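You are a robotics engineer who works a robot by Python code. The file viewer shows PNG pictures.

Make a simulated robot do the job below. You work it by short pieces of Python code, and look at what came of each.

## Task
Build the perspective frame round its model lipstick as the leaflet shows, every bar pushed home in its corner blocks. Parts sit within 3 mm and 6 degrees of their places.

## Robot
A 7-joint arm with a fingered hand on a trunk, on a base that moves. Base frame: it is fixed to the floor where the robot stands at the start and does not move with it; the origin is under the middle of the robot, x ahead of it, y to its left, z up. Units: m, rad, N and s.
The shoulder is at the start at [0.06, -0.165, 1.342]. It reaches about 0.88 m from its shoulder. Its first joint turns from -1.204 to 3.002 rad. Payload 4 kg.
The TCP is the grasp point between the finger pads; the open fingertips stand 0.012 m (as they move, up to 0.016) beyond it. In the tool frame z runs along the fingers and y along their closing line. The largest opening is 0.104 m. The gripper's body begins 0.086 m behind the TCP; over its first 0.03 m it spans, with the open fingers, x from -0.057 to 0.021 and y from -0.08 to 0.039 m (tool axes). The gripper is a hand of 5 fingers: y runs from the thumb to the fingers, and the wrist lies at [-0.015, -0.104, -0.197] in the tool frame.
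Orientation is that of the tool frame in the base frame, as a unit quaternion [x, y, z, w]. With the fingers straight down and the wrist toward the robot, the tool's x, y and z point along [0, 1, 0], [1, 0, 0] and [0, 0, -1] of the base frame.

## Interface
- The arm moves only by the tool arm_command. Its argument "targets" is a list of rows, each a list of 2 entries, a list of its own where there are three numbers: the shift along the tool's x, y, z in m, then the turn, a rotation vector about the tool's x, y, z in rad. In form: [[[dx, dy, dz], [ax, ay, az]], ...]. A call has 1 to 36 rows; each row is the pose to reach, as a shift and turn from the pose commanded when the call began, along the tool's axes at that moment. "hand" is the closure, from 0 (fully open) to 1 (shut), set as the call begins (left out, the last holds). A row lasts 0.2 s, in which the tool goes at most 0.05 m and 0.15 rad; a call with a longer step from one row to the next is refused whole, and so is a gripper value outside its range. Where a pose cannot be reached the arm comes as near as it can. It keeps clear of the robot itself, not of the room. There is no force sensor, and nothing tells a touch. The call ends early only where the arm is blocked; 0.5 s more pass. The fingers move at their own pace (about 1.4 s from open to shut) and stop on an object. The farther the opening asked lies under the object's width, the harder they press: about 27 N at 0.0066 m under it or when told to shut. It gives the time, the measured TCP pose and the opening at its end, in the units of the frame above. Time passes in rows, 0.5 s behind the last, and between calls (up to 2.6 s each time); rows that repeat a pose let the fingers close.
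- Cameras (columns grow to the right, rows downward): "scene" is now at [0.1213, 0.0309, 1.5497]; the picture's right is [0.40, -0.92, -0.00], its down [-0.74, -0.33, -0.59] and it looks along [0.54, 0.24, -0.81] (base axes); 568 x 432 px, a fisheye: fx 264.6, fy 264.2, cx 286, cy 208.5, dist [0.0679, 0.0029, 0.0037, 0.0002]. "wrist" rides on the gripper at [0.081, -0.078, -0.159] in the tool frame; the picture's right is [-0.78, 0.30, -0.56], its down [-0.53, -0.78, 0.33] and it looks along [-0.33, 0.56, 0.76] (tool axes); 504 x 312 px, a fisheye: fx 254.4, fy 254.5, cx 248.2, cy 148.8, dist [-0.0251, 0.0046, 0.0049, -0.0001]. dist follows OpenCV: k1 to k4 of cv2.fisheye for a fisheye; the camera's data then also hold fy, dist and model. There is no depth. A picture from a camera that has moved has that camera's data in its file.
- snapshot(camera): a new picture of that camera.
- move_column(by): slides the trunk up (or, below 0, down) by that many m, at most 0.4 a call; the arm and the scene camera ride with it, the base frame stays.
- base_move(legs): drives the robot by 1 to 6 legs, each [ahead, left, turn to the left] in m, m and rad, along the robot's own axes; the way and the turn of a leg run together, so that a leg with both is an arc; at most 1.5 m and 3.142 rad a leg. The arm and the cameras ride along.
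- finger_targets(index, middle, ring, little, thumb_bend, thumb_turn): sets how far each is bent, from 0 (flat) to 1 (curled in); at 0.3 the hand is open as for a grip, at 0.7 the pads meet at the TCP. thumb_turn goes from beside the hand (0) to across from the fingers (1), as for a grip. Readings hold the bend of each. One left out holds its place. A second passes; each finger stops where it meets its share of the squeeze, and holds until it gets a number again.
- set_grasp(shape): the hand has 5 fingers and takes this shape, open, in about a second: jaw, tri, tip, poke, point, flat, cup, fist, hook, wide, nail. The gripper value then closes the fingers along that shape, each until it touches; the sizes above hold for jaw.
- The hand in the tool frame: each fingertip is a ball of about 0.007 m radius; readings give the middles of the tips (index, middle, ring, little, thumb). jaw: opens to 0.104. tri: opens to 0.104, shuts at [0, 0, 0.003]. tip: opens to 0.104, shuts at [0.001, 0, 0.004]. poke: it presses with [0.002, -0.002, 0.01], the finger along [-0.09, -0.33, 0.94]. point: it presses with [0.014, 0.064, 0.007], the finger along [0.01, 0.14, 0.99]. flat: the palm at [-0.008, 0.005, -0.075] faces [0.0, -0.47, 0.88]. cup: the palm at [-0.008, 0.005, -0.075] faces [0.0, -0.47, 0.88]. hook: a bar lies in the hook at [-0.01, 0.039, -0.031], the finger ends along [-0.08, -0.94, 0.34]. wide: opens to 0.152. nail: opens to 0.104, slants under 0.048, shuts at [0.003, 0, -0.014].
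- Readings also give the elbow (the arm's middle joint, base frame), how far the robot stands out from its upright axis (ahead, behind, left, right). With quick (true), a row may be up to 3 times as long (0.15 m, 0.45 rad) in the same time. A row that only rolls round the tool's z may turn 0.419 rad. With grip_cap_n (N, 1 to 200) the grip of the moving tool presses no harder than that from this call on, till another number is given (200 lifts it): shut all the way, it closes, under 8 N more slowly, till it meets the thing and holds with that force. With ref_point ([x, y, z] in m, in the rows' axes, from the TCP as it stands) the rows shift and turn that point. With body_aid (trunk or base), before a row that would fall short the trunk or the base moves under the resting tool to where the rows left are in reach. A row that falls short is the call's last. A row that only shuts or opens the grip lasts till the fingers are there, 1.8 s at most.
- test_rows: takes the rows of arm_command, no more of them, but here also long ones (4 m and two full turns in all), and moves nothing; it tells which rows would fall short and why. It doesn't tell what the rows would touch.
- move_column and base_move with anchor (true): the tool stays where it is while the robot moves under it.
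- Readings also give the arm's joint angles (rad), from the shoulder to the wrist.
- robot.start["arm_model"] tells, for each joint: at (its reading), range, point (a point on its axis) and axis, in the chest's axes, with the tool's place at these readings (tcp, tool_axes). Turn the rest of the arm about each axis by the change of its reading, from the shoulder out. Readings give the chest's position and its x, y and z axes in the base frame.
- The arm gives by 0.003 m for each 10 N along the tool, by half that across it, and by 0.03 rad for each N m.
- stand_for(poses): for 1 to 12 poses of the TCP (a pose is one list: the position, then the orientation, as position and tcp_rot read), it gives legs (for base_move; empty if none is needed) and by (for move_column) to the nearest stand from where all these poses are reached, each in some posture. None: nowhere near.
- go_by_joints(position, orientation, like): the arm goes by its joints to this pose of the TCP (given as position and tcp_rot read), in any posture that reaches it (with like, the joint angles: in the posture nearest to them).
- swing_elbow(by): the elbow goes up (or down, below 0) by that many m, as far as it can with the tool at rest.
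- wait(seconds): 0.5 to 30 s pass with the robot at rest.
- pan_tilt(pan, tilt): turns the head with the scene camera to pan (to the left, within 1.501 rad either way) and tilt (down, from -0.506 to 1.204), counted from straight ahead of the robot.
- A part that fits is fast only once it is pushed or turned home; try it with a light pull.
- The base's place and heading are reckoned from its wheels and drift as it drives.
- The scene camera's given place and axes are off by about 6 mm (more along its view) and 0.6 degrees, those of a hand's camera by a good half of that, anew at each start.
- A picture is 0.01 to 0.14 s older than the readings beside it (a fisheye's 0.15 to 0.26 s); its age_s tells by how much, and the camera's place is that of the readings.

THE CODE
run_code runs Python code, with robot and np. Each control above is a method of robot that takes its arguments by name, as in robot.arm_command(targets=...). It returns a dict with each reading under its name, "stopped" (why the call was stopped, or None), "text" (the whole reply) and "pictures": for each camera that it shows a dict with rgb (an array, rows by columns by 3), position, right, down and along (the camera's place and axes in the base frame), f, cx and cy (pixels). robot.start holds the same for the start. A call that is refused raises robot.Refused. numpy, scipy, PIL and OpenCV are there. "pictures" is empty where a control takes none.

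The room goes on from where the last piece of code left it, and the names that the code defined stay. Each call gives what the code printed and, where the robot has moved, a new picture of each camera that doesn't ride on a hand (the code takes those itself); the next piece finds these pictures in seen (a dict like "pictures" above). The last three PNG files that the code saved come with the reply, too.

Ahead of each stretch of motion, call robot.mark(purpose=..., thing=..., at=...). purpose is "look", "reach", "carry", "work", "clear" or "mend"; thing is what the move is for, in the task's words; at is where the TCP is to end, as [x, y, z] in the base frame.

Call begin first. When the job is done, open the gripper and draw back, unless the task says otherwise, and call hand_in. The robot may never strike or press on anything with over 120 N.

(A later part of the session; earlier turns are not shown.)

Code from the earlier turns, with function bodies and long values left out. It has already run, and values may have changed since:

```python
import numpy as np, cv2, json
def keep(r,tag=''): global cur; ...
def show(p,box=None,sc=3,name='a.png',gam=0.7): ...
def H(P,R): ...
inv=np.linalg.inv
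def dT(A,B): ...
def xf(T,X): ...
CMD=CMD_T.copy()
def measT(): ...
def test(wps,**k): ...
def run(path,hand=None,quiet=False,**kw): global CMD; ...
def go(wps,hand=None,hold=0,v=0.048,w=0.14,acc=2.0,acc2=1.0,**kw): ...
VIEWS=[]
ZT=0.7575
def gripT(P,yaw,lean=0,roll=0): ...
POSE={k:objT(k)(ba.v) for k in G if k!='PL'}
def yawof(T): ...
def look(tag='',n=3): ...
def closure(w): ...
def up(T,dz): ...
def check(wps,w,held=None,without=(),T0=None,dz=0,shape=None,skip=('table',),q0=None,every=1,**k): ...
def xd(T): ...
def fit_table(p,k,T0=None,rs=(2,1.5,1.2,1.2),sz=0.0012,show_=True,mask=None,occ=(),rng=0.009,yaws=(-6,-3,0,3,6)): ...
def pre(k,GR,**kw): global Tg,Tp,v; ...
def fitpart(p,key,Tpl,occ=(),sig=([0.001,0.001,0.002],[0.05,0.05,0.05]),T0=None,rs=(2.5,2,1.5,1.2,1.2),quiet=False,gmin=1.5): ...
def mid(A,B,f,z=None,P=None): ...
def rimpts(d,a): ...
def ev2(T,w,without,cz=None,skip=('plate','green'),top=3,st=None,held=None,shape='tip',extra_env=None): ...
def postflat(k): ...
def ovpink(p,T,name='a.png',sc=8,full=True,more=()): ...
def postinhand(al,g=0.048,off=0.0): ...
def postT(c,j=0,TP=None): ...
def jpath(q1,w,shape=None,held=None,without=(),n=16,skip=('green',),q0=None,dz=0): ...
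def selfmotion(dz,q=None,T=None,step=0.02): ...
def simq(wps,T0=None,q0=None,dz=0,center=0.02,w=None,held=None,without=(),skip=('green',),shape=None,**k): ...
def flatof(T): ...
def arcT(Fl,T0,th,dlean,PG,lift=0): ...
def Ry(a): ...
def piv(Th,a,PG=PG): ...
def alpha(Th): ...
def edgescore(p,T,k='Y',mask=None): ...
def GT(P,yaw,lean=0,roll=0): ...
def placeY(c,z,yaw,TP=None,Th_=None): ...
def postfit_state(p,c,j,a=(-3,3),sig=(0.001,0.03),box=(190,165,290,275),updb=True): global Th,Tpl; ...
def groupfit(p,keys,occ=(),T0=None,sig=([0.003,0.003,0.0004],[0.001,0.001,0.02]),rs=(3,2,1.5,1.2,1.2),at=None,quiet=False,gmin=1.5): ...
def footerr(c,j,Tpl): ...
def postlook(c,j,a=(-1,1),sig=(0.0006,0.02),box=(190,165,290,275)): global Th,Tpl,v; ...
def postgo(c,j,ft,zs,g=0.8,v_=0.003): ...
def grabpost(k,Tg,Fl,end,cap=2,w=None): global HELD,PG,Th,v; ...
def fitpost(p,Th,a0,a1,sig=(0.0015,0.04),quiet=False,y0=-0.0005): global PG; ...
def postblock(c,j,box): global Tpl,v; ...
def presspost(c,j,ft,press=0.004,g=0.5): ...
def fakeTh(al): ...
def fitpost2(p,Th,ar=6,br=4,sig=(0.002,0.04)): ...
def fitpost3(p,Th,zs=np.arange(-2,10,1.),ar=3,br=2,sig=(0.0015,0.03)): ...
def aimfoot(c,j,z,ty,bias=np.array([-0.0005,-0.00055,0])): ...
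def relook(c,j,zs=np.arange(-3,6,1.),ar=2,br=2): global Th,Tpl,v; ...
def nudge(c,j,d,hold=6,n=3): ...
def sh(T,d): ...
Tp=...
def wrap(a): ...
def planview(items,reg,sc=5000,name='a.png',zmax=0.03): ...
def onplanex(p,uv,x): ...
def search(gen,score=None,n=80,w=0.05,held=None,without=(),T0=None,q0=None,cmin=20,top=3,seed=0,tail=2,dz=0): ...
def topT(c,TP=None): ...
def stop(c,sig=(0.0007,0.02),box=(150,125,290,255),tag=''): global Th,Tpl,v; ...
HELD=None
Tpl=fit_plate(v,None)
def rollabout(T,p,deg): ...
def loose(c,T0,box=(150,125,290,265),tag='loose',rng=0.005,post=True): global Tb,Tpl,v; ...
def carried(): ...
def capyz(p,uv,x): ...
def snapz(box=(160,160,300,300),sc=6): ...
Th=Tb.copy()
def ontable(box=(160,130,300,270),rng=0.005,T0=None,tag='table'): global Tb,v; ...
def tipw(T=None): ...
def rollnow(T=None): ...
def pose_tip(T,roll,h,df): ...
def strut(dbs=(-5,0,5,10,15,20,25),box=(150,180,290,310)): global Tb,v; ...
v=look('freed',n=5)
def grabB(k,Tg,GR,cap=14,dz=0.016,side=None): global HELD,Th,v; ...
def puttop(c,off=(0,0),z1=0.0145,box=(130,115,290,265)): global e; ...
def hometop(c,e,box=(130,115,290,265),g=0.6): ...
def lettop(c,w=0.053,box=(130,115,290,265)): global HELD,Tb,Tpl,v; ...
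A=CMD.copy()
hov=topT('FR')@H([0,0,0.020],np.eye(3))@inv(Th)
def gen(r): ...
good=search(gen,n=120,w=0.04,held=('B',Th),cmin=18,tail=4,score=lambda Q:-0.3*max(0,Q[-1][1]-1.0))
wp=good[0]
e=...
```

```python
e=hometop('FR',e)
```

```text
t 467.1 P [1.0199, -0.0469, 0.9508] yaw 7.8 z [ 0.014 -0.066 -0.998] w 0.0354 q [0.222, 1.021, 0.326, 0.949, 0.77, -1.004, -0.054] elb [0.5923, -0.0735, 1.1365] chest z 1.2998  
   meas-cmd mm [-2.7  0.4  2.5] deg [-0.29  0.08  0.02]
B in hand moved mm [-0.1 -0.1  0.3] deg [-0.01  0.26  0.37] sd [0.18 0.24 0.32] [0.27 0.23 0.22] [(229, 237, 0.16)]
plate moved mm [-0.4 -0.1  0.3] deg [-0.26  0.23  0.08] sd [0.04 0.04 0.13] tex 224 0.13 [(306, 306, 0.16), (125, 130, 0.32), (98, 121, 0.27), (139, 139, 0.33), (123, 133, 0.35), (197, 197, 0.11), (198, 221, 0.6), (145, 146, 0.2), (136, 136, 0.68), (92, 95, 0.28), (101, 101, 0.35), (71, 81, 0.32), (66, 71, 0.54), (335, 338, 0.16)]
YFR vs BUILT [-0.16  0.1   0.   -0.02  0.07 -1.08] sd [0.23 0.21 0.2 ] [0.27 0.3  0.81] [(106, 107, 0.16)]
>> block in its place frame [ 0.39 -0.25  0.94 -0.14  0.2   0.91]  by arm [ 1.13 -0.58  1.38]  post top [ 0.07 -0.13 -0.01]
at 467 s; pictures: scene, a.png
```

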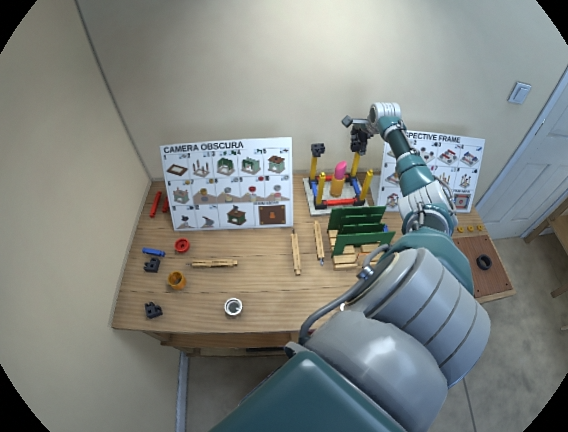

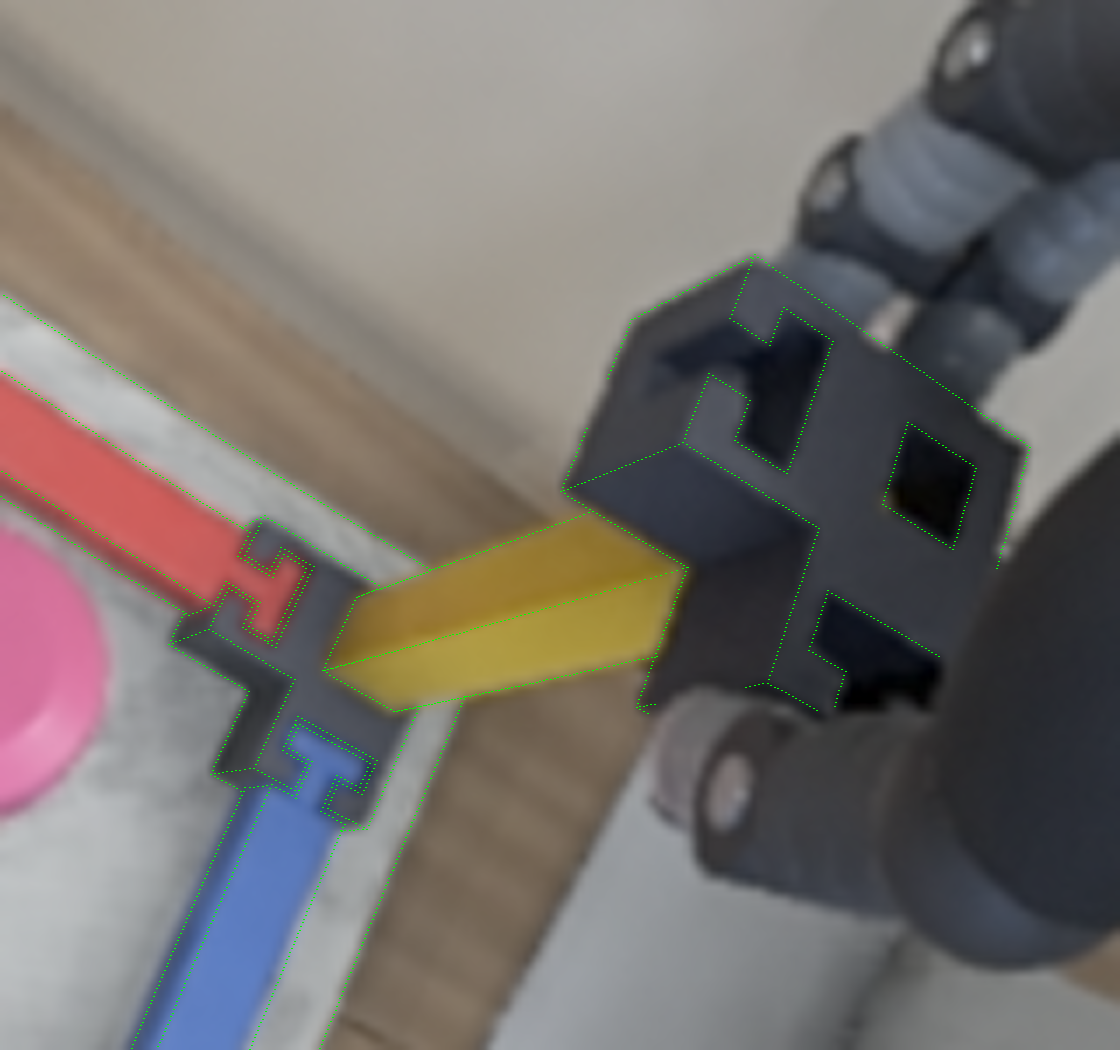

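```python
lettop('FR'); fitpart(v,'BTFL',Tpl,sig=([0.001,0.001,0.002],[0.03,0.03,0.05])); show(v,name='b.png',sc=2)
```

```text
t 468.1 P [1.0201, -0.0465, 0.9508] yaw 7.6 z [ 0.011 -0.066 -0.998] w 0.0499 q [0.216, 1.021, 0.328, 0.955, 0.77, -1.007, -0.052] elb [0.5949, -0.0772, 1.135] chest z 1.3008  
   meas-cmd mm [-2.5  0.8 -0. ] deg [-0.3   0.23 -0.15]
B in hand moved mm [-0.1 -0.   0.9] deg [ 0.01 -0.23  0.02] sd [0.18 0.23 0.32] [0.27 0.23 0.22] [(242, 253, 0.15)]
plate moved mm [-0.2  0.5 -0.1] deg [-0.23  0.18  0.06] sd [0.04 0.04 0.13] tex 218 0.13 [(307, 307, 0.16), (123, 130, 0.38), (96, 121, 0.25), (139, 140, 0.31), (130, 134, 0.35), (197, 197, 0.12), (201, 223, 0.61), (146, 146, 0.2), (135, 135, 0.65), (86, 94, 0.33), (100, 102, 0.33), (68, 81, 0.37), (66, 71, 0.55), (338, 340, 0.16)]
YFR vs BUILT [-0.18  0.14 -0.   -0.12  0.09 -0.99] sd [0.23 0.21 0.2 ] [0.27 0.3  0.87] [(105, 108, 0.15)]
>> block in place frame [-0.03 -0.81  0.96  0.08 -0.    0.95]
BTFL vs BUILT [ 0.05 -0.01  0.58 -0.28  0.4   0.16] sd [0.13 0.09 0.2 ] [0.17 0.17 0.12] [(340, 341, 0.07)]
at 468 s; pictures: scene, a.png, b.png
```

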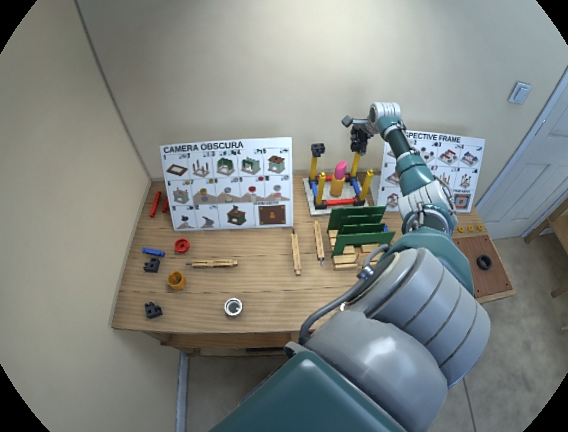

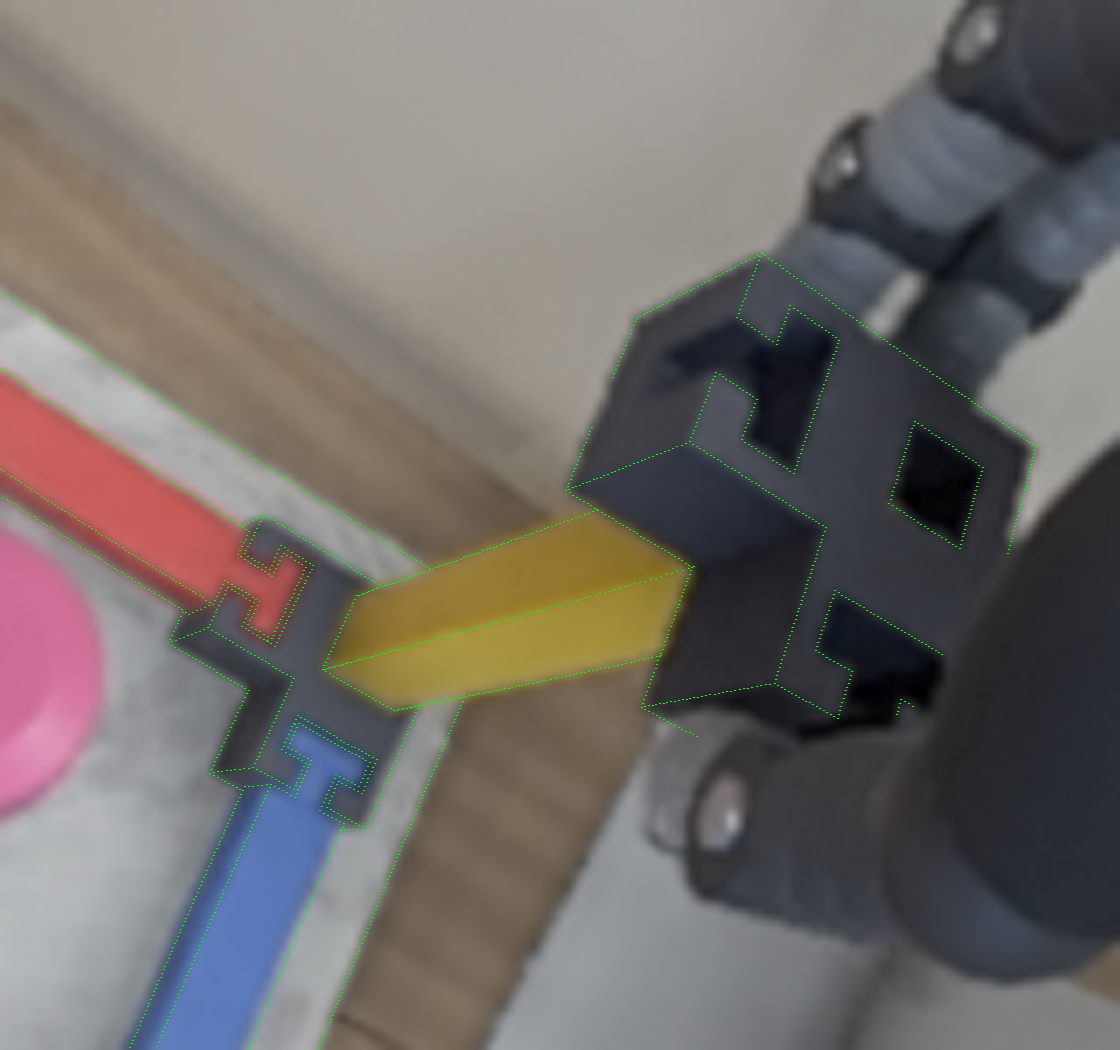

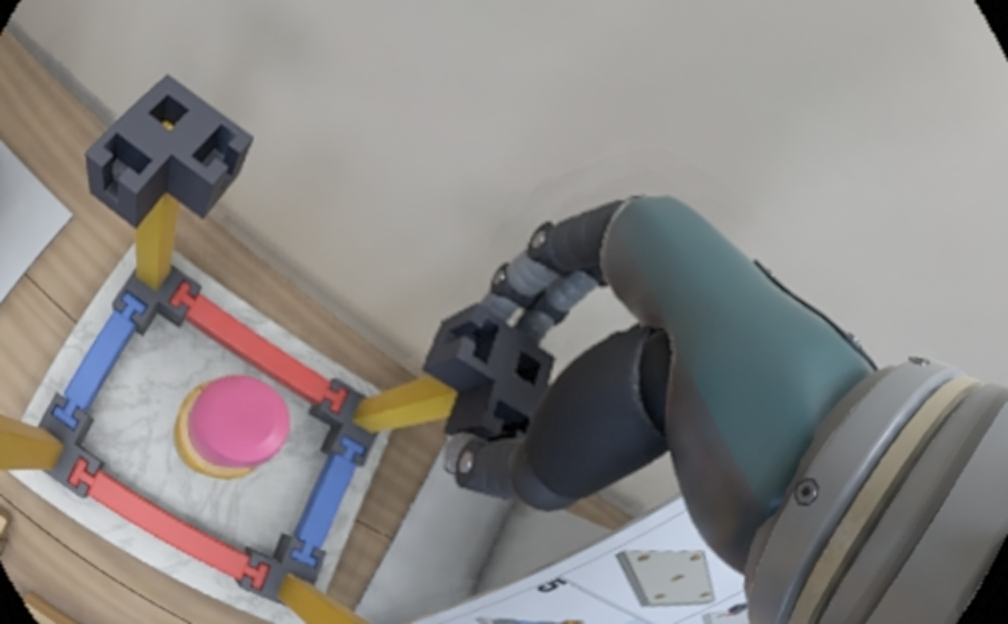

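```python
GFY=gripT([0.0,0.009,0.0195],90); GFX=gripT([0.009,0,0.0195],0)
for k,G,n in(('B1',GFY,'fy'),('B2',GFY,'fy'),('B2',GFX,'fx'),('B1',GFX,'fx')):
    print(k,n,ev2(POSE[k]@G,0.055,(k,),shape='tri'))
for c,G,n in(('NL',GFY,'fy'),('NR',GFY,'fy'),('NR',GFX,'fx')):
    print(c,n,ev2(topT(c)@G,0.055,('Y'+c,),shape='tri'))
A=CMD.copy()
for k,c in (('B1','NR'),('B2','NL')):
    Tg=POSE[k]@GFY; T2=up(Tg,0.03); hov=topT(c)@H([0,0,0.02],np.eye(3))@GFY
    wp=[(up(A,0.04),0.02),mid(A,T2,0.1,P=[0.92,0.01,0.995]),mid(A,T2,0.35,P=[0.76,0.12,0.985]),mid(A,T2,0.85,P=[T2[0,3]+0.01,0.50,0.88]),(up(T2,0.012),0.04),(T2,0.015)]
    Q,E,M,C=simq(wp,center=0,w=0.055); print(k,'to',M.min().round(2),E.max().round(4),C.tolist(),Q[-1].round(2))
    wp2=[up(Tg,0.05),mid(Tg,hov,0.3,P=[T2[0,3]+0.03,0.45,0.90]),mid(Tg,hov,0.8,P=[0.76,0.13,0.985]),(up(hov,0.01),0.04),(hov,0.006)]
    Q2,E2,M2,C2=simq(wp2,T0=Tg,q0=Q[-1],center=0,w=0.04,held=('B',inv(GFY)),without=(k,)); print('   from',M2.min().round(2),E2.max().round(4),C2.tolist(),Q2[-1].round(2))
```

```text
B1 fy ('yaw 94 err 0/0 marg 0.56', [0.8, 0.2, -1.0, 0.8, 1.1, -0.7, -0.5], [(9, 'table', 'tip'), (18, 'U1a', 'curled'), (30, 'orange', 'thumb')])
B2 fy ('yaw 25 err 0/0 marg 0.42', [0.6, 0.0, -1.2, 1.3, -0.1, -1.4, 1.5], [(9, 'table', 'tip'), (36, 'orange', 'curled'), (70, 'B1a', 'finger')])
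B2 fx ('yaw -64 err 79/6 marg 0.02', [0.9, -0.4, -1.0, 0.2, 0.3, -1.7, 2.7], [(6, 'left', 'wrist'), (9, 'table', 'tip'), (36, 'orange', 'finger')])
B1 fx ('yaw 4 err 0/0 marg 0.31', [0.8, -0.1, -1.1, 0.7, 0.0, -1.2, 1.6], [(-5, 'U1a', 'tip'), (9, 'table', 'tip'), (16, 'left', 'camera')])
NL fy ('yaw 7 err 0/0 marg 0.53', [0.3, 0.3, 0.8, 1.7, 0.1, -1.5, -0.2], [(25, 'BTFLa', 'finger'), (40, 'BTFLb', 'finger'), (45, 'pink', 'curled')])
NR fy ('yaw 97 err 0/0 marg 0.32', [0.6, 1.2, -0.5, 0.4, 1.9, -1.6, -2.0], [(41, 'BTFRb', 'curled'), (41, 'pink', 'tip'), (57, 'BTFRa', 'curled')])
NR fx ('yaw 7 err 0/0 marg 0.76', [-0.4, 0.9, 0.8, 1.4, 0.9, -1.1, 0.1], [(25, 'BTFRb', 'finger'), (41, 'BTFRa', 'finger'), (51, 'pink', 'tip')])
B1 to 0.37 0.0 [3, 3, 15, 22, 31, 53, 49, 38, 54, 88, 105, 128, 134, 136, 139, 125, 113, 90, 69, 57, 39, 34, 24, 19, 17] [ 0.71  0.09 -0.62  0.89  0.79 -0.91 -0.58]
   from 0.33 0.0 [6, 21, 41, 41, 54, 75, 101, 114, 125, 137, 134, 131, 124, 99, 81, 64, 53, 54, 49, 24, 15, 11, 8, 8] [ 0.51  1.23 -0.15  0.45  1.71 -1.68 -1.9 ]
B2 to 0.18 0.0 [3, 3, 15, 21, 29, 54, 57, 38, 49, 76, 106, 125, 144, 166, 153, 138, 122, 112, 99, 81, 67, 53, 39, 25, 19, 17] [ 0.34 -0.12 -0.77  1.35 -0.43 -1.39  1.14]
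   from 0.17 0.0 [5, 26, 54, 55, 72, 94, 106, 114, 128, 143, 161, 158, 128, 107, 90, 66, 37, 19, 16, 11, 8, 8] [-0.15  0.9   0.42  1.7   0.61 -1.27  0.5 ]
at 468 s; pictures: none, as the robot has not moved
```

```python
GR=GFY; Tg=POSE['B1']@GR; T2=up(Tg,0.03); A=CMD.copy()
wp=[(up(A,0.04),0.02),mid(A,T2,0.1,P=[0.92,0.01,0.995]),mid(A,T2,0.35,P=[0.76,0.12,0.985]),mid(A,T2,0.85,P=[T2[0,3]+0.01,0.53,0.88]),(up(T2,0.012),0.04),(T2,0.015)]
robot.mark(purpose='reach',thing='third top corner block',at=Tg[:3,3].tolist())
check(wp,0.055)
if test(wp):
    go(wp,hand=closure(0.055),hold=1)
    Tg=pre('B1',GR); POSE['B1']=v['T']@Tp; vB1=v
```

```text
0:3 BTFRb/tip | 1:3 BTFRb/tip | 2:15 BTFRa/tip | 3:22 BTFRa/tip | 4:31 BTFRa/tip | 5:53 pink/tip | 6:50 YNLb/tip | 7:38 YNLb/tip | 8:53 YNLb/tip | 9:87 green/tip | 10:99 green/tip | 11:124 green/tip | 12:133 CO/tip | 13:135 CO/curled | 14:137 CO/curled | 15:131 wp1/tip | 16:119 wp1/tip | 17:100 orange/tip | 18:79 orange/tip | 19:64 orange/tip | 20:44 orange/tip | 21:37 orange/tip | 22:24 B1b/tip | 23:19 B1a/tip | 24:17 B1a/tip | joint margin 0.37 [ 0.75  0.14 -0.76  0.89  0.89 -0.86 -0.53]
25 rows: ok
t 474.2 P [0.6303, 0.6356, 0.8063] yaw 94.0 z [-0.006 -0.002 -1.   ] w 0.0556 q [0.695, 0.089, -0.599, 0.908, 0.775, -0.923, -0.59] elb [0.5226, 0.2426, 1.0503] chest z 1.3  
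   meas-cmd mm [-1.3 -1.1 -1.2] deg [-0.13  0.34 -0.26]
B1 moved [-0.4 -0.5 -0.  -0.1  0.  -3.5] sd [0.23 0.24 0.48] [(174, 214, 0.19)]
to go [  2.    1.8 -28.1   0.1  -0.3  -3.2]
at 474 s; pictures: scene, a.png, b.png
```

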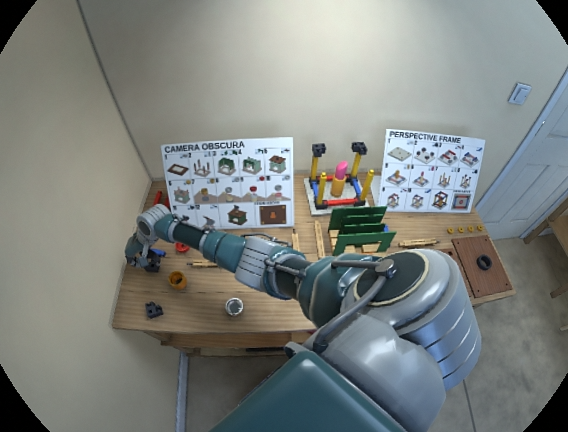

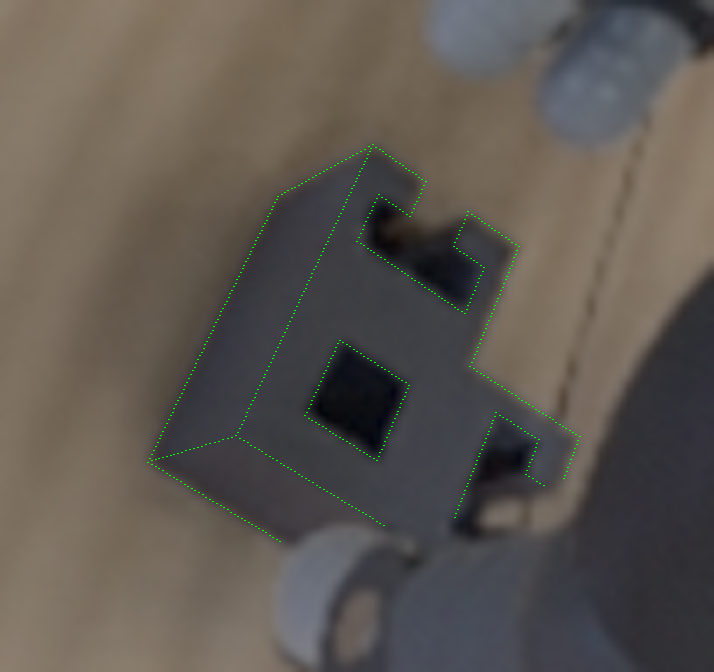

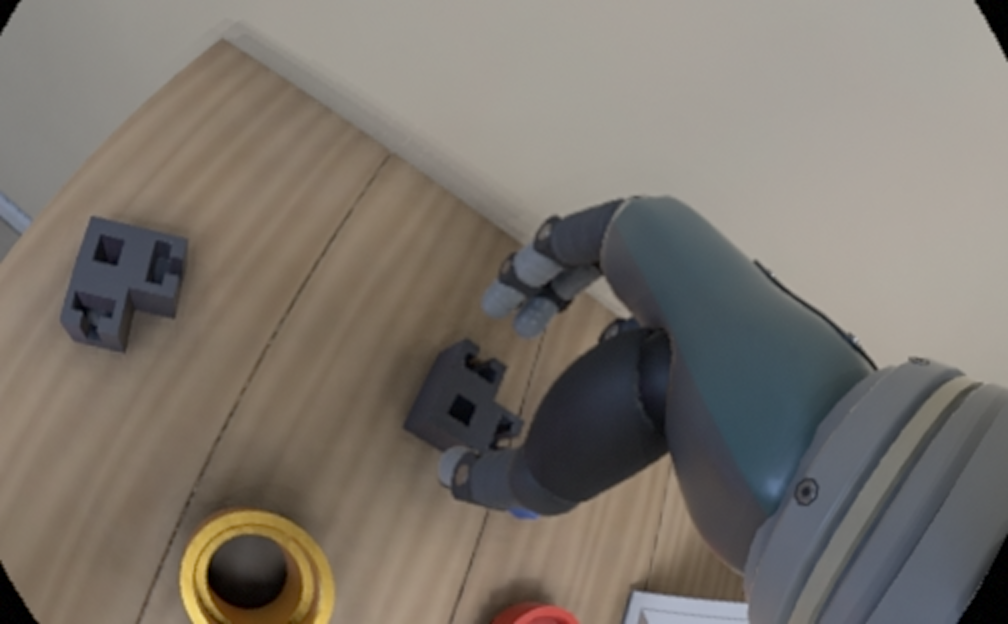

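```python
Tp_keep=Tp.copy(); POSE['B2']=v['T']@fit_table(v,'B2',show_=False)
def grabF(k,Tg,GR,ax,cap=14,dz=0.016):
    global v,Th,HELD
    Tw=VIEWS[-1]['T']@Tp
    wp=[(up(Tg,dz),0.012),(Tg,0.012)]
    if not test(wp): raise Exception('reach')
    go(wp,acc=1,acc2=1,hold=0); e=dT(measT(),CMD)
    tips=(xf(inv(Tw)@measT(),np.array(cur['fingertips']))*1000).round(1)[[0,1,4]]; print('tips before closing',tips.tolist())
    if e[2]>2.2: print('hand held up'); return None
    if min(abs(tips[0][ax]),abs(tips[1][ax]))<5.5: print('finger at the slot'); return None
    run([CMD]*3,hand=1.0,grip_cap_n=cap); print(cur['fingertips'])
    v=look('grip '+k,n=5); T=fit_table(v,k,T0=H(np.r_[(v['T']@inv(GR))[:2,3],ZT],Tw[:3,:3]),rng=0.004,yaws=(-4,-2,0,2,4),sz=0.0006)
    print('grip vs plan',xd(T@GR),'tips',(xf(inv(T),np.array(cur['fingertips']))*1000).round(1)[[0,1,4]].tolist()); Th=T; HELD=k; POSE.pop(k); return Th
r=grabF('B1',Tg,GR,0)
```

```text
B2 moved [-1.2 -0.9  0.7  0.  -0.  -0.1] sd [0.11 0.09 0.3 ] [(294, 298, 0.1)]
6 rows: ok
t 475.7 P [0.633, 0.6386, 0.7788] yaw 91.1 z [ 0.008 -0.002 -1.   ] w 0.0556 q [0.691, 0.054, -0.597, 0.81, 0.744, -0.829, -0.581] elb [0.5146, 0.249, 1.0482] chest z 1.3  
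   meas-cmd mm [-0.6  0.  -0.6] deg [-0.23 -0.16  0.07]
tips before closing [[-8.6, 45.7, 16.8], [9.4, 46.2, 16.7], [1.1, -24.5, 17.7]]
t 477.4 P [0.6334, 0.6389, 0.779] yaw 91.1 z [ 0.008 -0.002 -1.   ] w 0.0381 q [0.693, 0.054, -0.597, 0.806, 0.744, -0.829, -0.583] elb [0.5146, 0.249, 1.0482] chest z 1.2999  
   meas-cmd mm [-0.2  0.3 -0.4] deg [-0.23 -0.16  0.07]
[[0.0078, 0.0246, 0.0033], [-0.0089, 0.0248, 0.0026], [-0.0249, -0.0067, -0.0602], [-0.0355, -0.0081, -0.0665], [0.0005, -0.0265, 0.0032]]
B1 moved [-0.   1.5  0.2 -0.   0.  -0.1] sd [0.28 0.28 0.49] [(171, 183, 0.23)]
grip vs plan [-0.21  1.53  0.96 -0.03  0.42  0.5 ] tips [[-8.2, 32.0, 17.1], [8.5, 32.3, 17.9], [-0.4, -19.0, 17.3]]
at 477 s; pictures: scene, a.png
```

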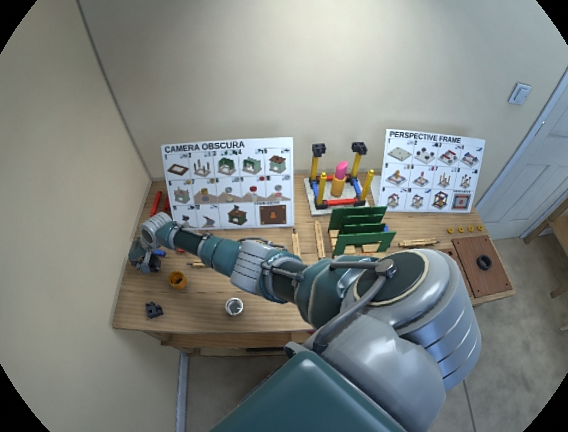

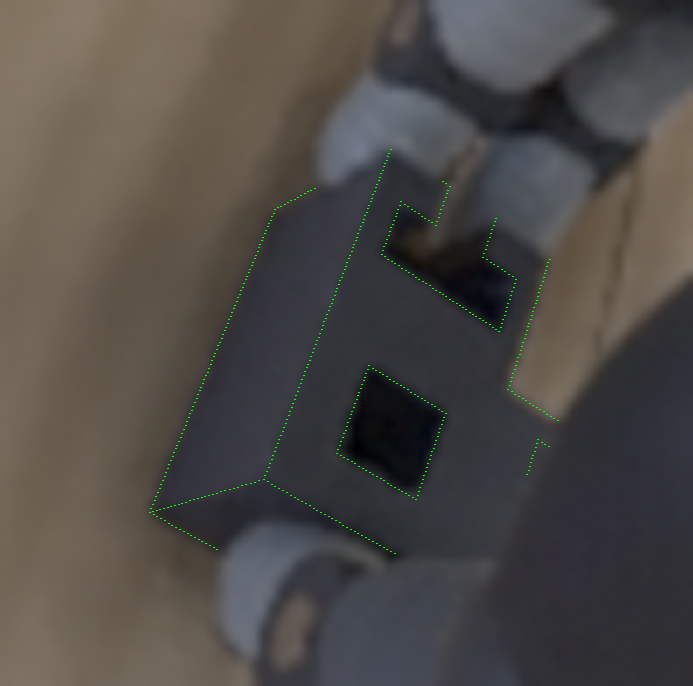

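```python
A=CMD.copy(); hov=topT('NR')@H([0,0,0.020],np.eye(3))@inv(Th)
wp=[up(A,0.05),mid(A,hov,0.3,P=[0.66,0.48,0.90]),mid(A,hov,0.8,P=[0.77,0.12,0.98]),mid(A,hov,0.97,P=[0.87,-0.025,0.982]),(up(hov,0.007),0.03),(hov,0.006)]
ok=test(wp); check(wp,0.04,held=('B',Th))
robot.mark(purpose='carry',thing='third top corner block to the near-right post',at=(topT('NR')@inv(Th))[:3,3].tolist())
if ok:
    go(wp,hold=1); print(cur['fingertips']); e=stop('NR',sig=(0.001,0.03),box=(130,115,290,265)); show(v,name='b.png',sc=2)
```

```text
23 rows: ok
0:13 U1a/held | 1:21 U1a/held | 2:42 U1a/held | 3:46 orange/held | 4:61 orange/held | 5:82 orange/held | 6:107 wp1/held | 7:117 wp1/held | 8:127 wp1/held | 9:132 CO/curled | 10:127 CO/curled | 11:123 CO/curled | 12:112 green/tip | 13:88 green/tip | 14:72 green/held | 15:56 YNLb/held | 16:57 YNLb/tip | 17:54 YNRb/held | 18:26 YNRb/held | 19:16 YNRb/held | 20:11 YNRb/held | 21:8 YNRb/held | 22:8 YNRb/held | joint margin 0.30 [ 0.55  1.22 -0.12  0.41  1.65 -1.7  -1.93]
t 482.6 P [0.9105, -0.063, 0.9694] yaw 97.9 z [ 0.004 -0.004 -1.   ] w 0.0376 q [0.539, 1.206, -0.033, 0.445, 1.564, -1.717, -1.904] elb [0.6258, -0.0751, 1.2064] chest z 1.2989  
   meas-cmd mm [ 1.6 -0.4 -1.6] deg [-0.24  0.18 -0.13]
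[[0.0078, 0.0246, 0.0033], [-0.0089, 0.0248, 0.0026], [-0.0252, -0.0041, -0.0655], [-0.0376, -0.0061, -0.0701], [-0.0013, -0.0273, 0.0032]]
B in hand moved mm [ 1.2 -1.4  0.2] deg [-1.1  0.1  1.1] sd [0.22 0.27 0.43] [0.33 0.32 0.27] [(178, 180, 0.16)]
plate moved mm [-0.5  0.6 -0.9] deg [-0.22  0.08  0.02] sd [0.09 0.11 0.19] tex 76 0.17 [(183, 198, 0.23), (1, 15, 0.55), (50, 53, 0.27), (93, 102, 0.27), (105, 112, 0.36), (2, 8, 0.36), (148, 150, 0.15), (38, 39, 0.25), (85, 88, 0.32), (17, 21, 0.16), (65, 73, 0.25), (99, 114, 0.19), (154, 173, 0.15), None, (113, 115, 0.18)]
YNR vs BUILT [-0.18  0.22  0.05 -0.32 -0.24 -0.78] sd [0.13 0.13 0.19] [0.12 0.15 1.03] [(119, 121, 0.2)]
>> block in its place frame [ 2.43 -3.86 18.29 -1.09  0.23  0.94]  by arm [ 2.24 -2.62 17.84]  post top [0.58 0.46 0.04]
at 483 s; pictures: scene, a.png, b.png
```

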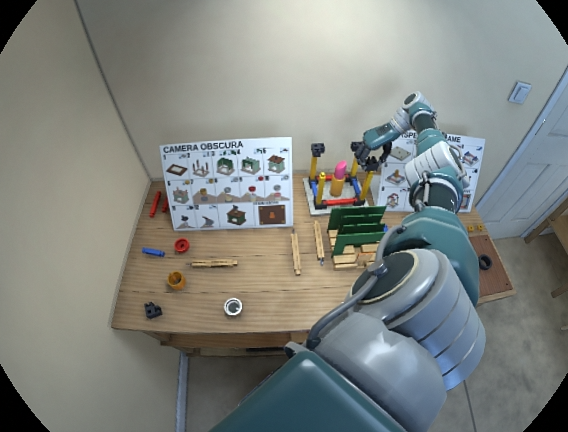

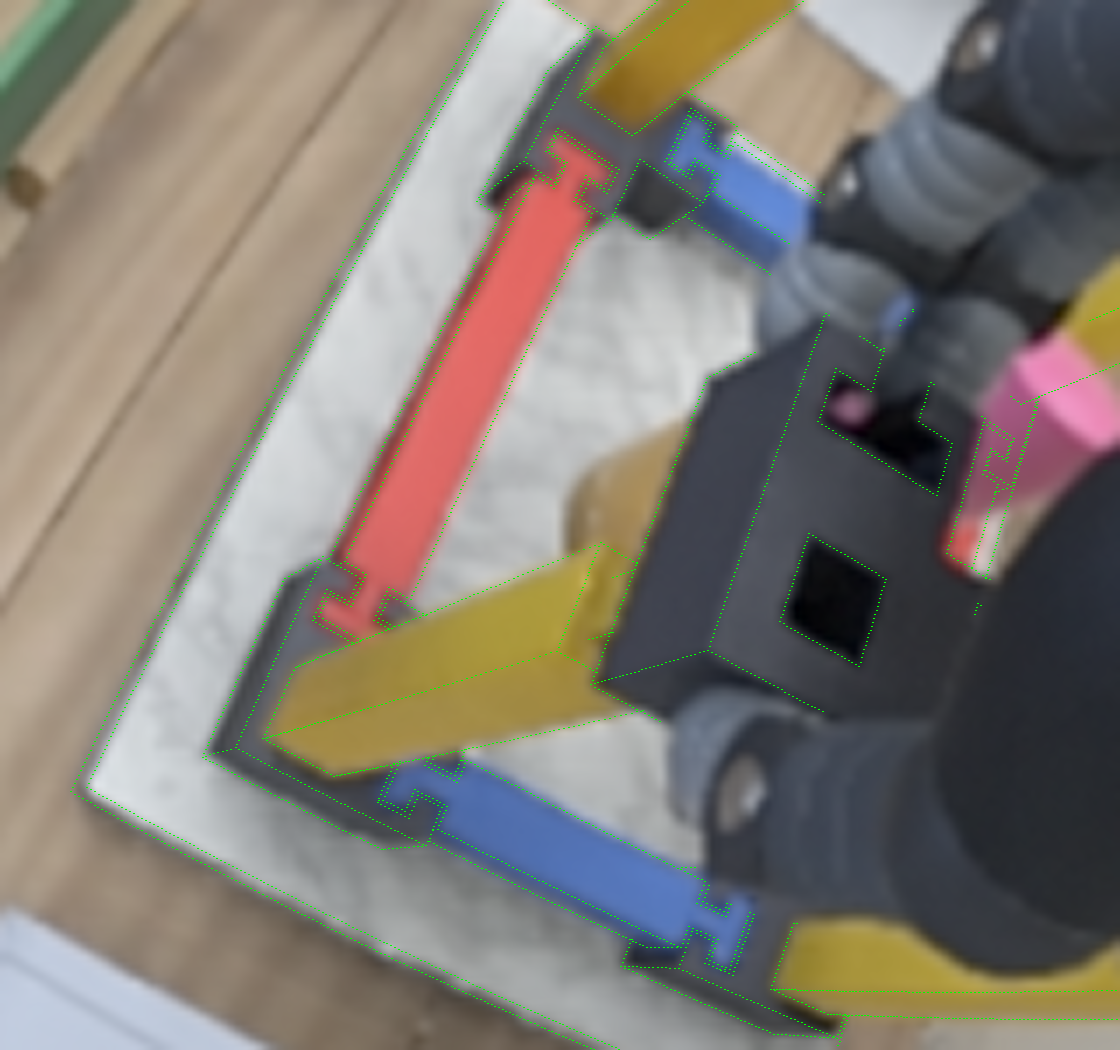

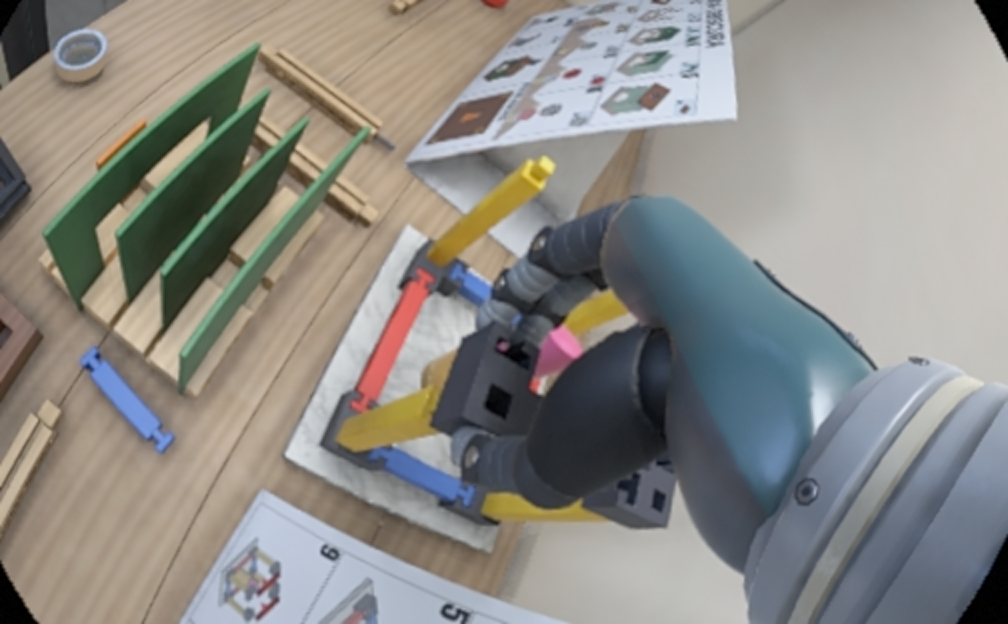

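```python
vU4=v
print(puttop('NR',(0.3,0.3)))
```

```text
t 483.6 P [0.9072, -0.0603, 0.9675] yaw 97.2 z [ 0.011  0.015 -1.   ] w 0.0376 q [0.433, 1.208, 0.031, 0.508, 1.621, -1.696, -1.869] elb [0.6195, -0.0857, 1.1973] chest z 1.2989  
   meas-cmd mm [ 0.9 -1.2  0.1] deg [-0.29 -0.13  0.12]
B in hand moved mm [-0.2 -0.1  0.1] deg [ 0.11  0.21 -0.11] sd [0.22 0.28 0.4 ] [0.33 0.32 0.27] [(177, 183, 0.19)]
plate moved mm [ 0.4 -0.2  0.4] deg [-0.26 -0.01  0.06] sd [0.09 0.1  0.18] tex 59 0.22 [(184, 197, 0.21), None, (53, 59, 0.27), (93, 103, 0.26), (103, 113, 0.37), (1, 7, 0.81), (151, 151, 0.13), (38, 38, 0.22), (97, 98, 0.36), (14, 20, 0.48), (83, 93, 0.15), (98, 111, 0.2), (159, 175, 0.17), None, (127, 130, 0.16)]
YNR vs BUILT [-0.23  0.33  0.07 -0.29 -0.1  -1.26] sd [0.12 0.14 0.19] [0.14 0.13 0.99] [(117, 121, 0.19)]
>> block in its place frame [-0.64  0.66 14.83  0.03  0.03  0.11]  by arm [-0.16  1.17 15.62]  post top [0.65 0.35 0.07]
t 484.9 P [0.9077, -0.0591, 0.9597] yaw 97.3 z [ 0.009  0.013 -1.   ] w 0.0376 q [0.466, 1.197, 0.012, 0.471, 1.6, -1.693, -1.895] elb [0.6187, -0.0814, 1.1955] chest z 1.2989  
   meas-cmd mm [ 0.7  0.2 -0.8] deg [-0.39  0.01  0.35]
B in hand moved mm [-0.5  0.  -0.2] deg [ 0.   -0.34 -1.07] sd [0.21 0.25 0.38] [0.32 0.31 0.26] [(179, 183, 0.18)]
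plate moved mm [-1.1  0.5 -0.3] deg [-0.29  0.11  0.12] sd [0.09 0.1  0.18] tex 65 0.25 [(179, 190, 0.25), None, (51, 56, 0.23), (98, 104, 0.3), (109, 116, 0.35), None, (152, 155, 0.11), (36, 36, 0.26), (90, 91, 0.36), (9, 18, 0.23), (89, 97, 0.21), (97, 104, 0.2), (161, 181, 0.16), None, (121, 123, 0.17)]
YNR vs BUILT [-0.04  0.01  0.    0.21  0.01 -1.98] sd [0.2  0.22 0.2 ] [0.26 0.25 0.93] [(106, 108, 0.16)]
>> block in its place frame [-0.16 -0.13  7.84 -0.01 -0.29 -0.95]  by arm [-0.79  1.11  8.09]  post top [-0.23  0.02 -0.  ]
True
at 485 s; pictures: scene, a.png
```

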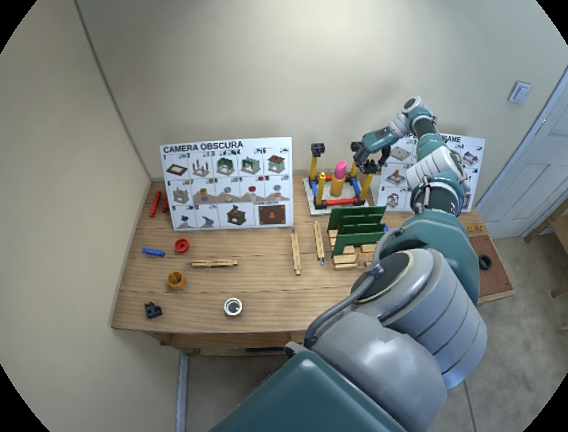

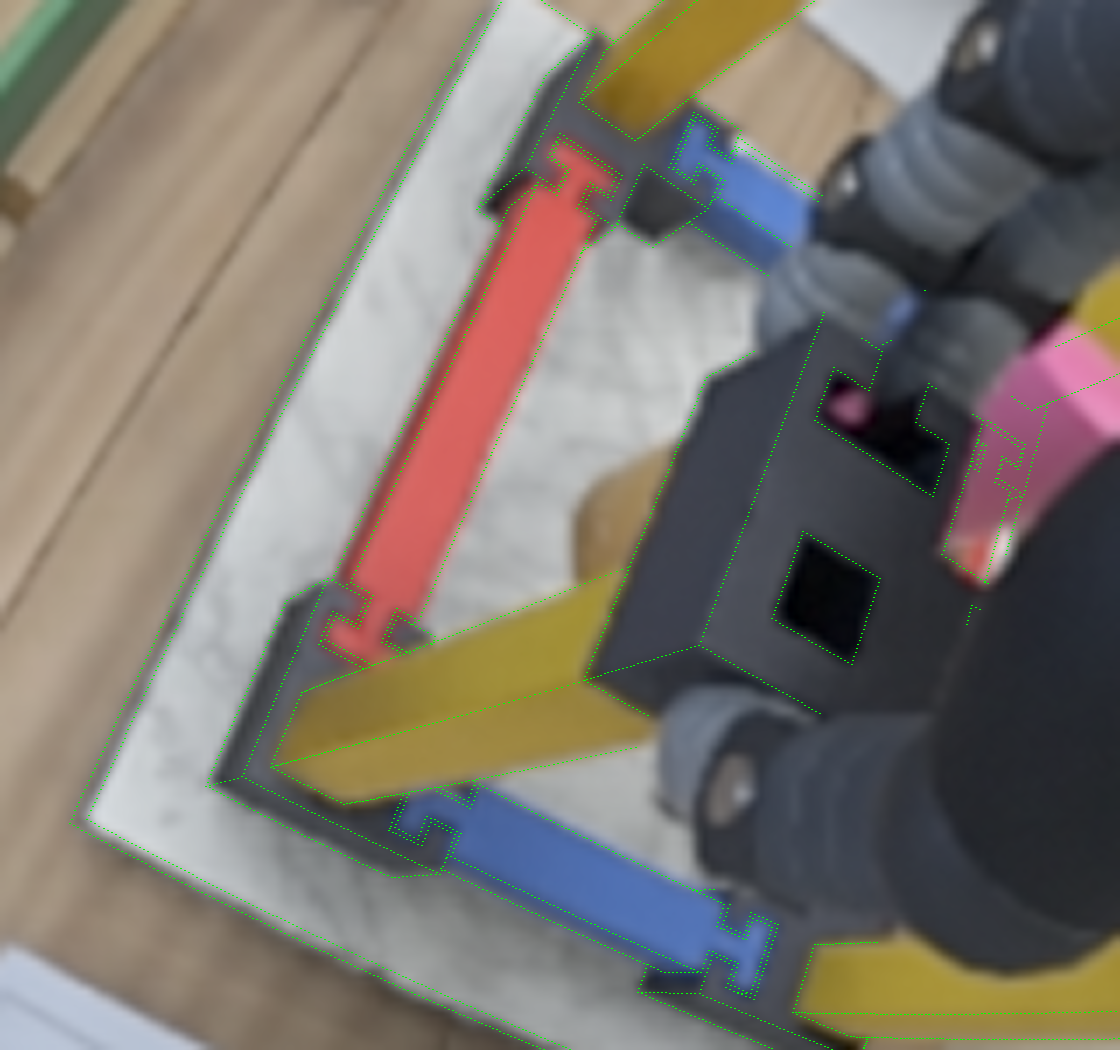

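```python
e=hometop('NR',e)
```

```text
t 485.9 P [0.9068, -0.0578, 0.9525] yaw 97.7 z [ 0.007  0.018 -1.   ] w 0.0378 q [0.548, 1.178, -0.031, 0.396, 1.559, -1.698, -1.944] elb [0.6259, -0.0701, 1.1977] chest z 1.2995  
   meas-cmd mm [-0.3  1.4  1.5] deg [-0.03 -0.03  0.12]
B in hand moved mm [0.1 0.1 0.4] deg [ 0.08 -0.18 -0.17] sd [0.22 0.28 0.42] [0.33 0.32 0.26] [(178, 182, 0.15)]
plate moved mm [-1.   3.2 -0.2] deg [-0.13  0.22  0.29] sd [0.09 0.1  0.19] tex 65 0.24 [(174, 191, 0.24), None, (51, 59, 0.24), (99, 107, 0.26), (110, 121, 0.32), (1, 10, 1.12), (154, 156, 0.19), (35, 35, 0.21), (90, 93, 0.4), (9, 15, 0.24), (94, 102, 0.19), (99, 103, 0.25), (156, 184, 0.21), None, (104, 107, 0.18)]
YNR vs BUILT [ 0.08  0.1   0.   -0.13  0.06 -1.79] sd [0.2  0.22 0.2 ] [0.27 0.24 0.99] [(105, 106, 0.15)]
>> block in its place frame [-0.21 -0.32  0.65  0.17 -0.51 -0.9 ]  by arm [-0.2   2.95  0.89]  post top [ 0.24 -0.15 -0.  ]
at 486 s; pictures: scene, a.png
```

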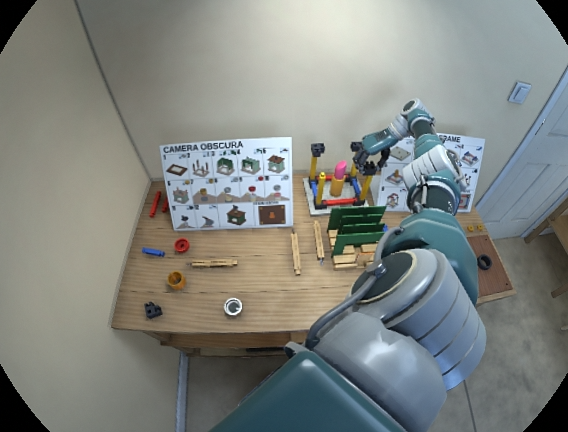

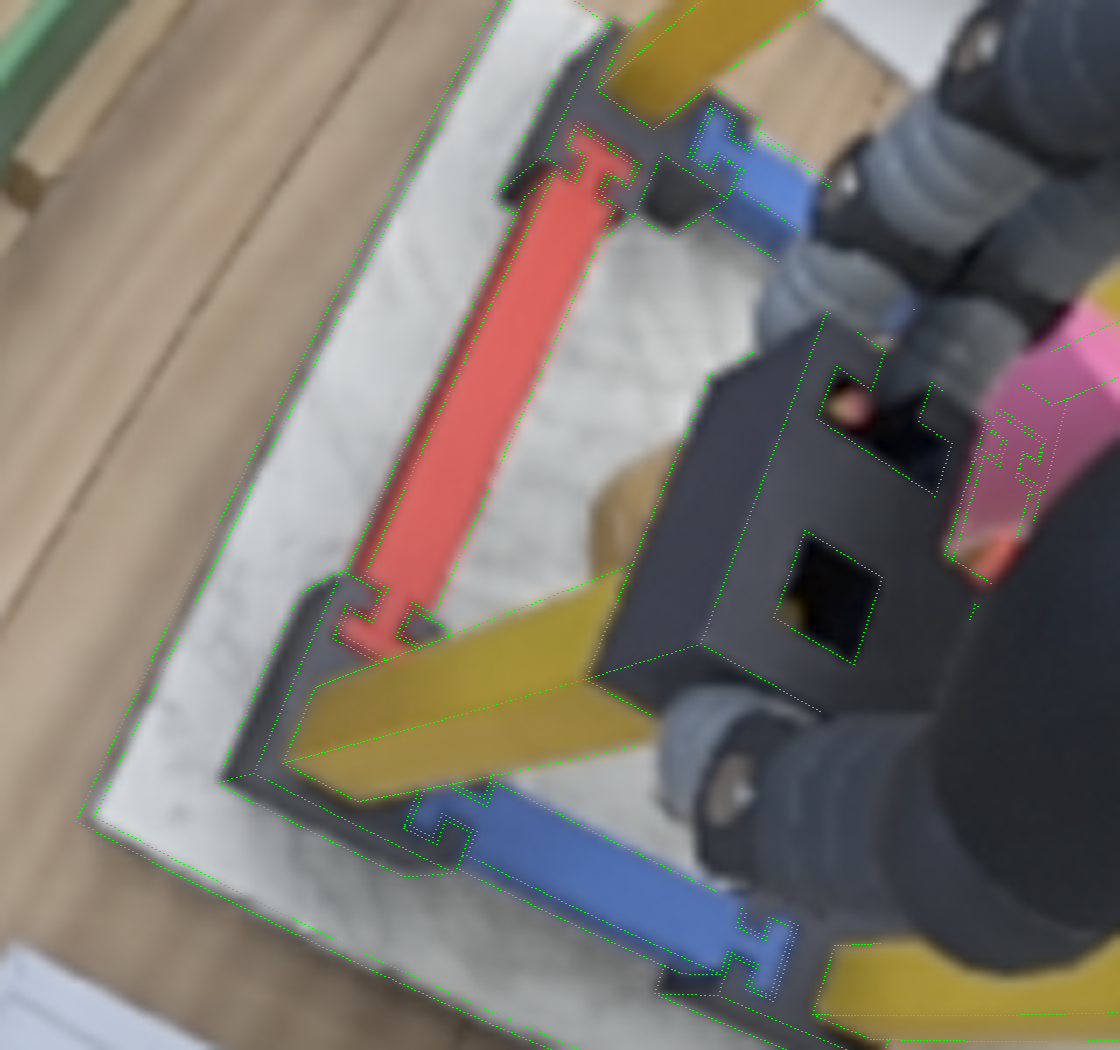

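```python
lettop('NR'); show(v,name='b.png',sc=2)
print(dT(fit_table(v,'U4',show_=False),inv(v['T'])@POSE['U4']).round(1)); POSE['U4']=vU4['T']@fit_table(vU4,'U4',show_=False); print(xd(POSE['U4']))
```

```text
t 487.1 P [0.9047, -0.0613, 0.9529] yaw 97.7 z [ 0.007  0.016 -1.   ] w 0.0518 q [0.527, 1.183, -0.021, 0.41, 1.567, -1.698, -1.937] elb [0.6257, -0.0724, 1.2001] chest z 1.2994  
   meas-cmd mm [-2.4 -2.1 -0.6] deg [-0.15 -0.04  0.12]
B in hand moved mm [0.7 1.1 0. ] deg [-0.32  0.08  0.11] sd [0.23 0.28 0.43] [0.31 0.33 0.27] [(197, 203, 0.19)]
plate moved mm [-1.9  0.5  0.1] deg [-0.2   0.07  0.06] sd [0.09 0.11 0.19] tex 54 0.28 [(167, 187, 0.27), (1, 7, 0.91), (49, 54, 0.2), (101, 106, 0.28), (110, 121, 0.36), None, (152, 155, 0.12), (25, 26, 0.17), (76, 77, 0.43), (13, 29, 0.38), (85, 97, 0.2), (100, 104, 0.19), (160, 184, 0.18), None, (103, 106, 0.21)]
YNR vs BUILT [-0.03  0.05  0.01 -0.02  0.01 -1.29] sd [0.2  0.22 0.2 ] [0.26 0.24 0.95] [(109, 112, 0.14)]
>> block in place frame [ 0.07  0.17  0.94 -0.17 -0.27 -0.57]
U4 moved [-3.1 -0.3 -0.5  0.   0.  -0.5] sd [0.2  0.1  0.83] [(126, 126, 0.21)]
[ 3.2  0.1  0.4 -0.  -0.   0.5]
U4 moved [-1.8  0.  -0.6  0.   0.  -0.2] sd [0.22 0.11 0.87] [(118, 118, 0.2)]
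[ 7.7375e+02 -1.4317e+02  7.5814e+02 -3.0000e-02 -0.0000e+00  1.7418e+02]
at 487 s; pictures: scene, a.png, b.png
```

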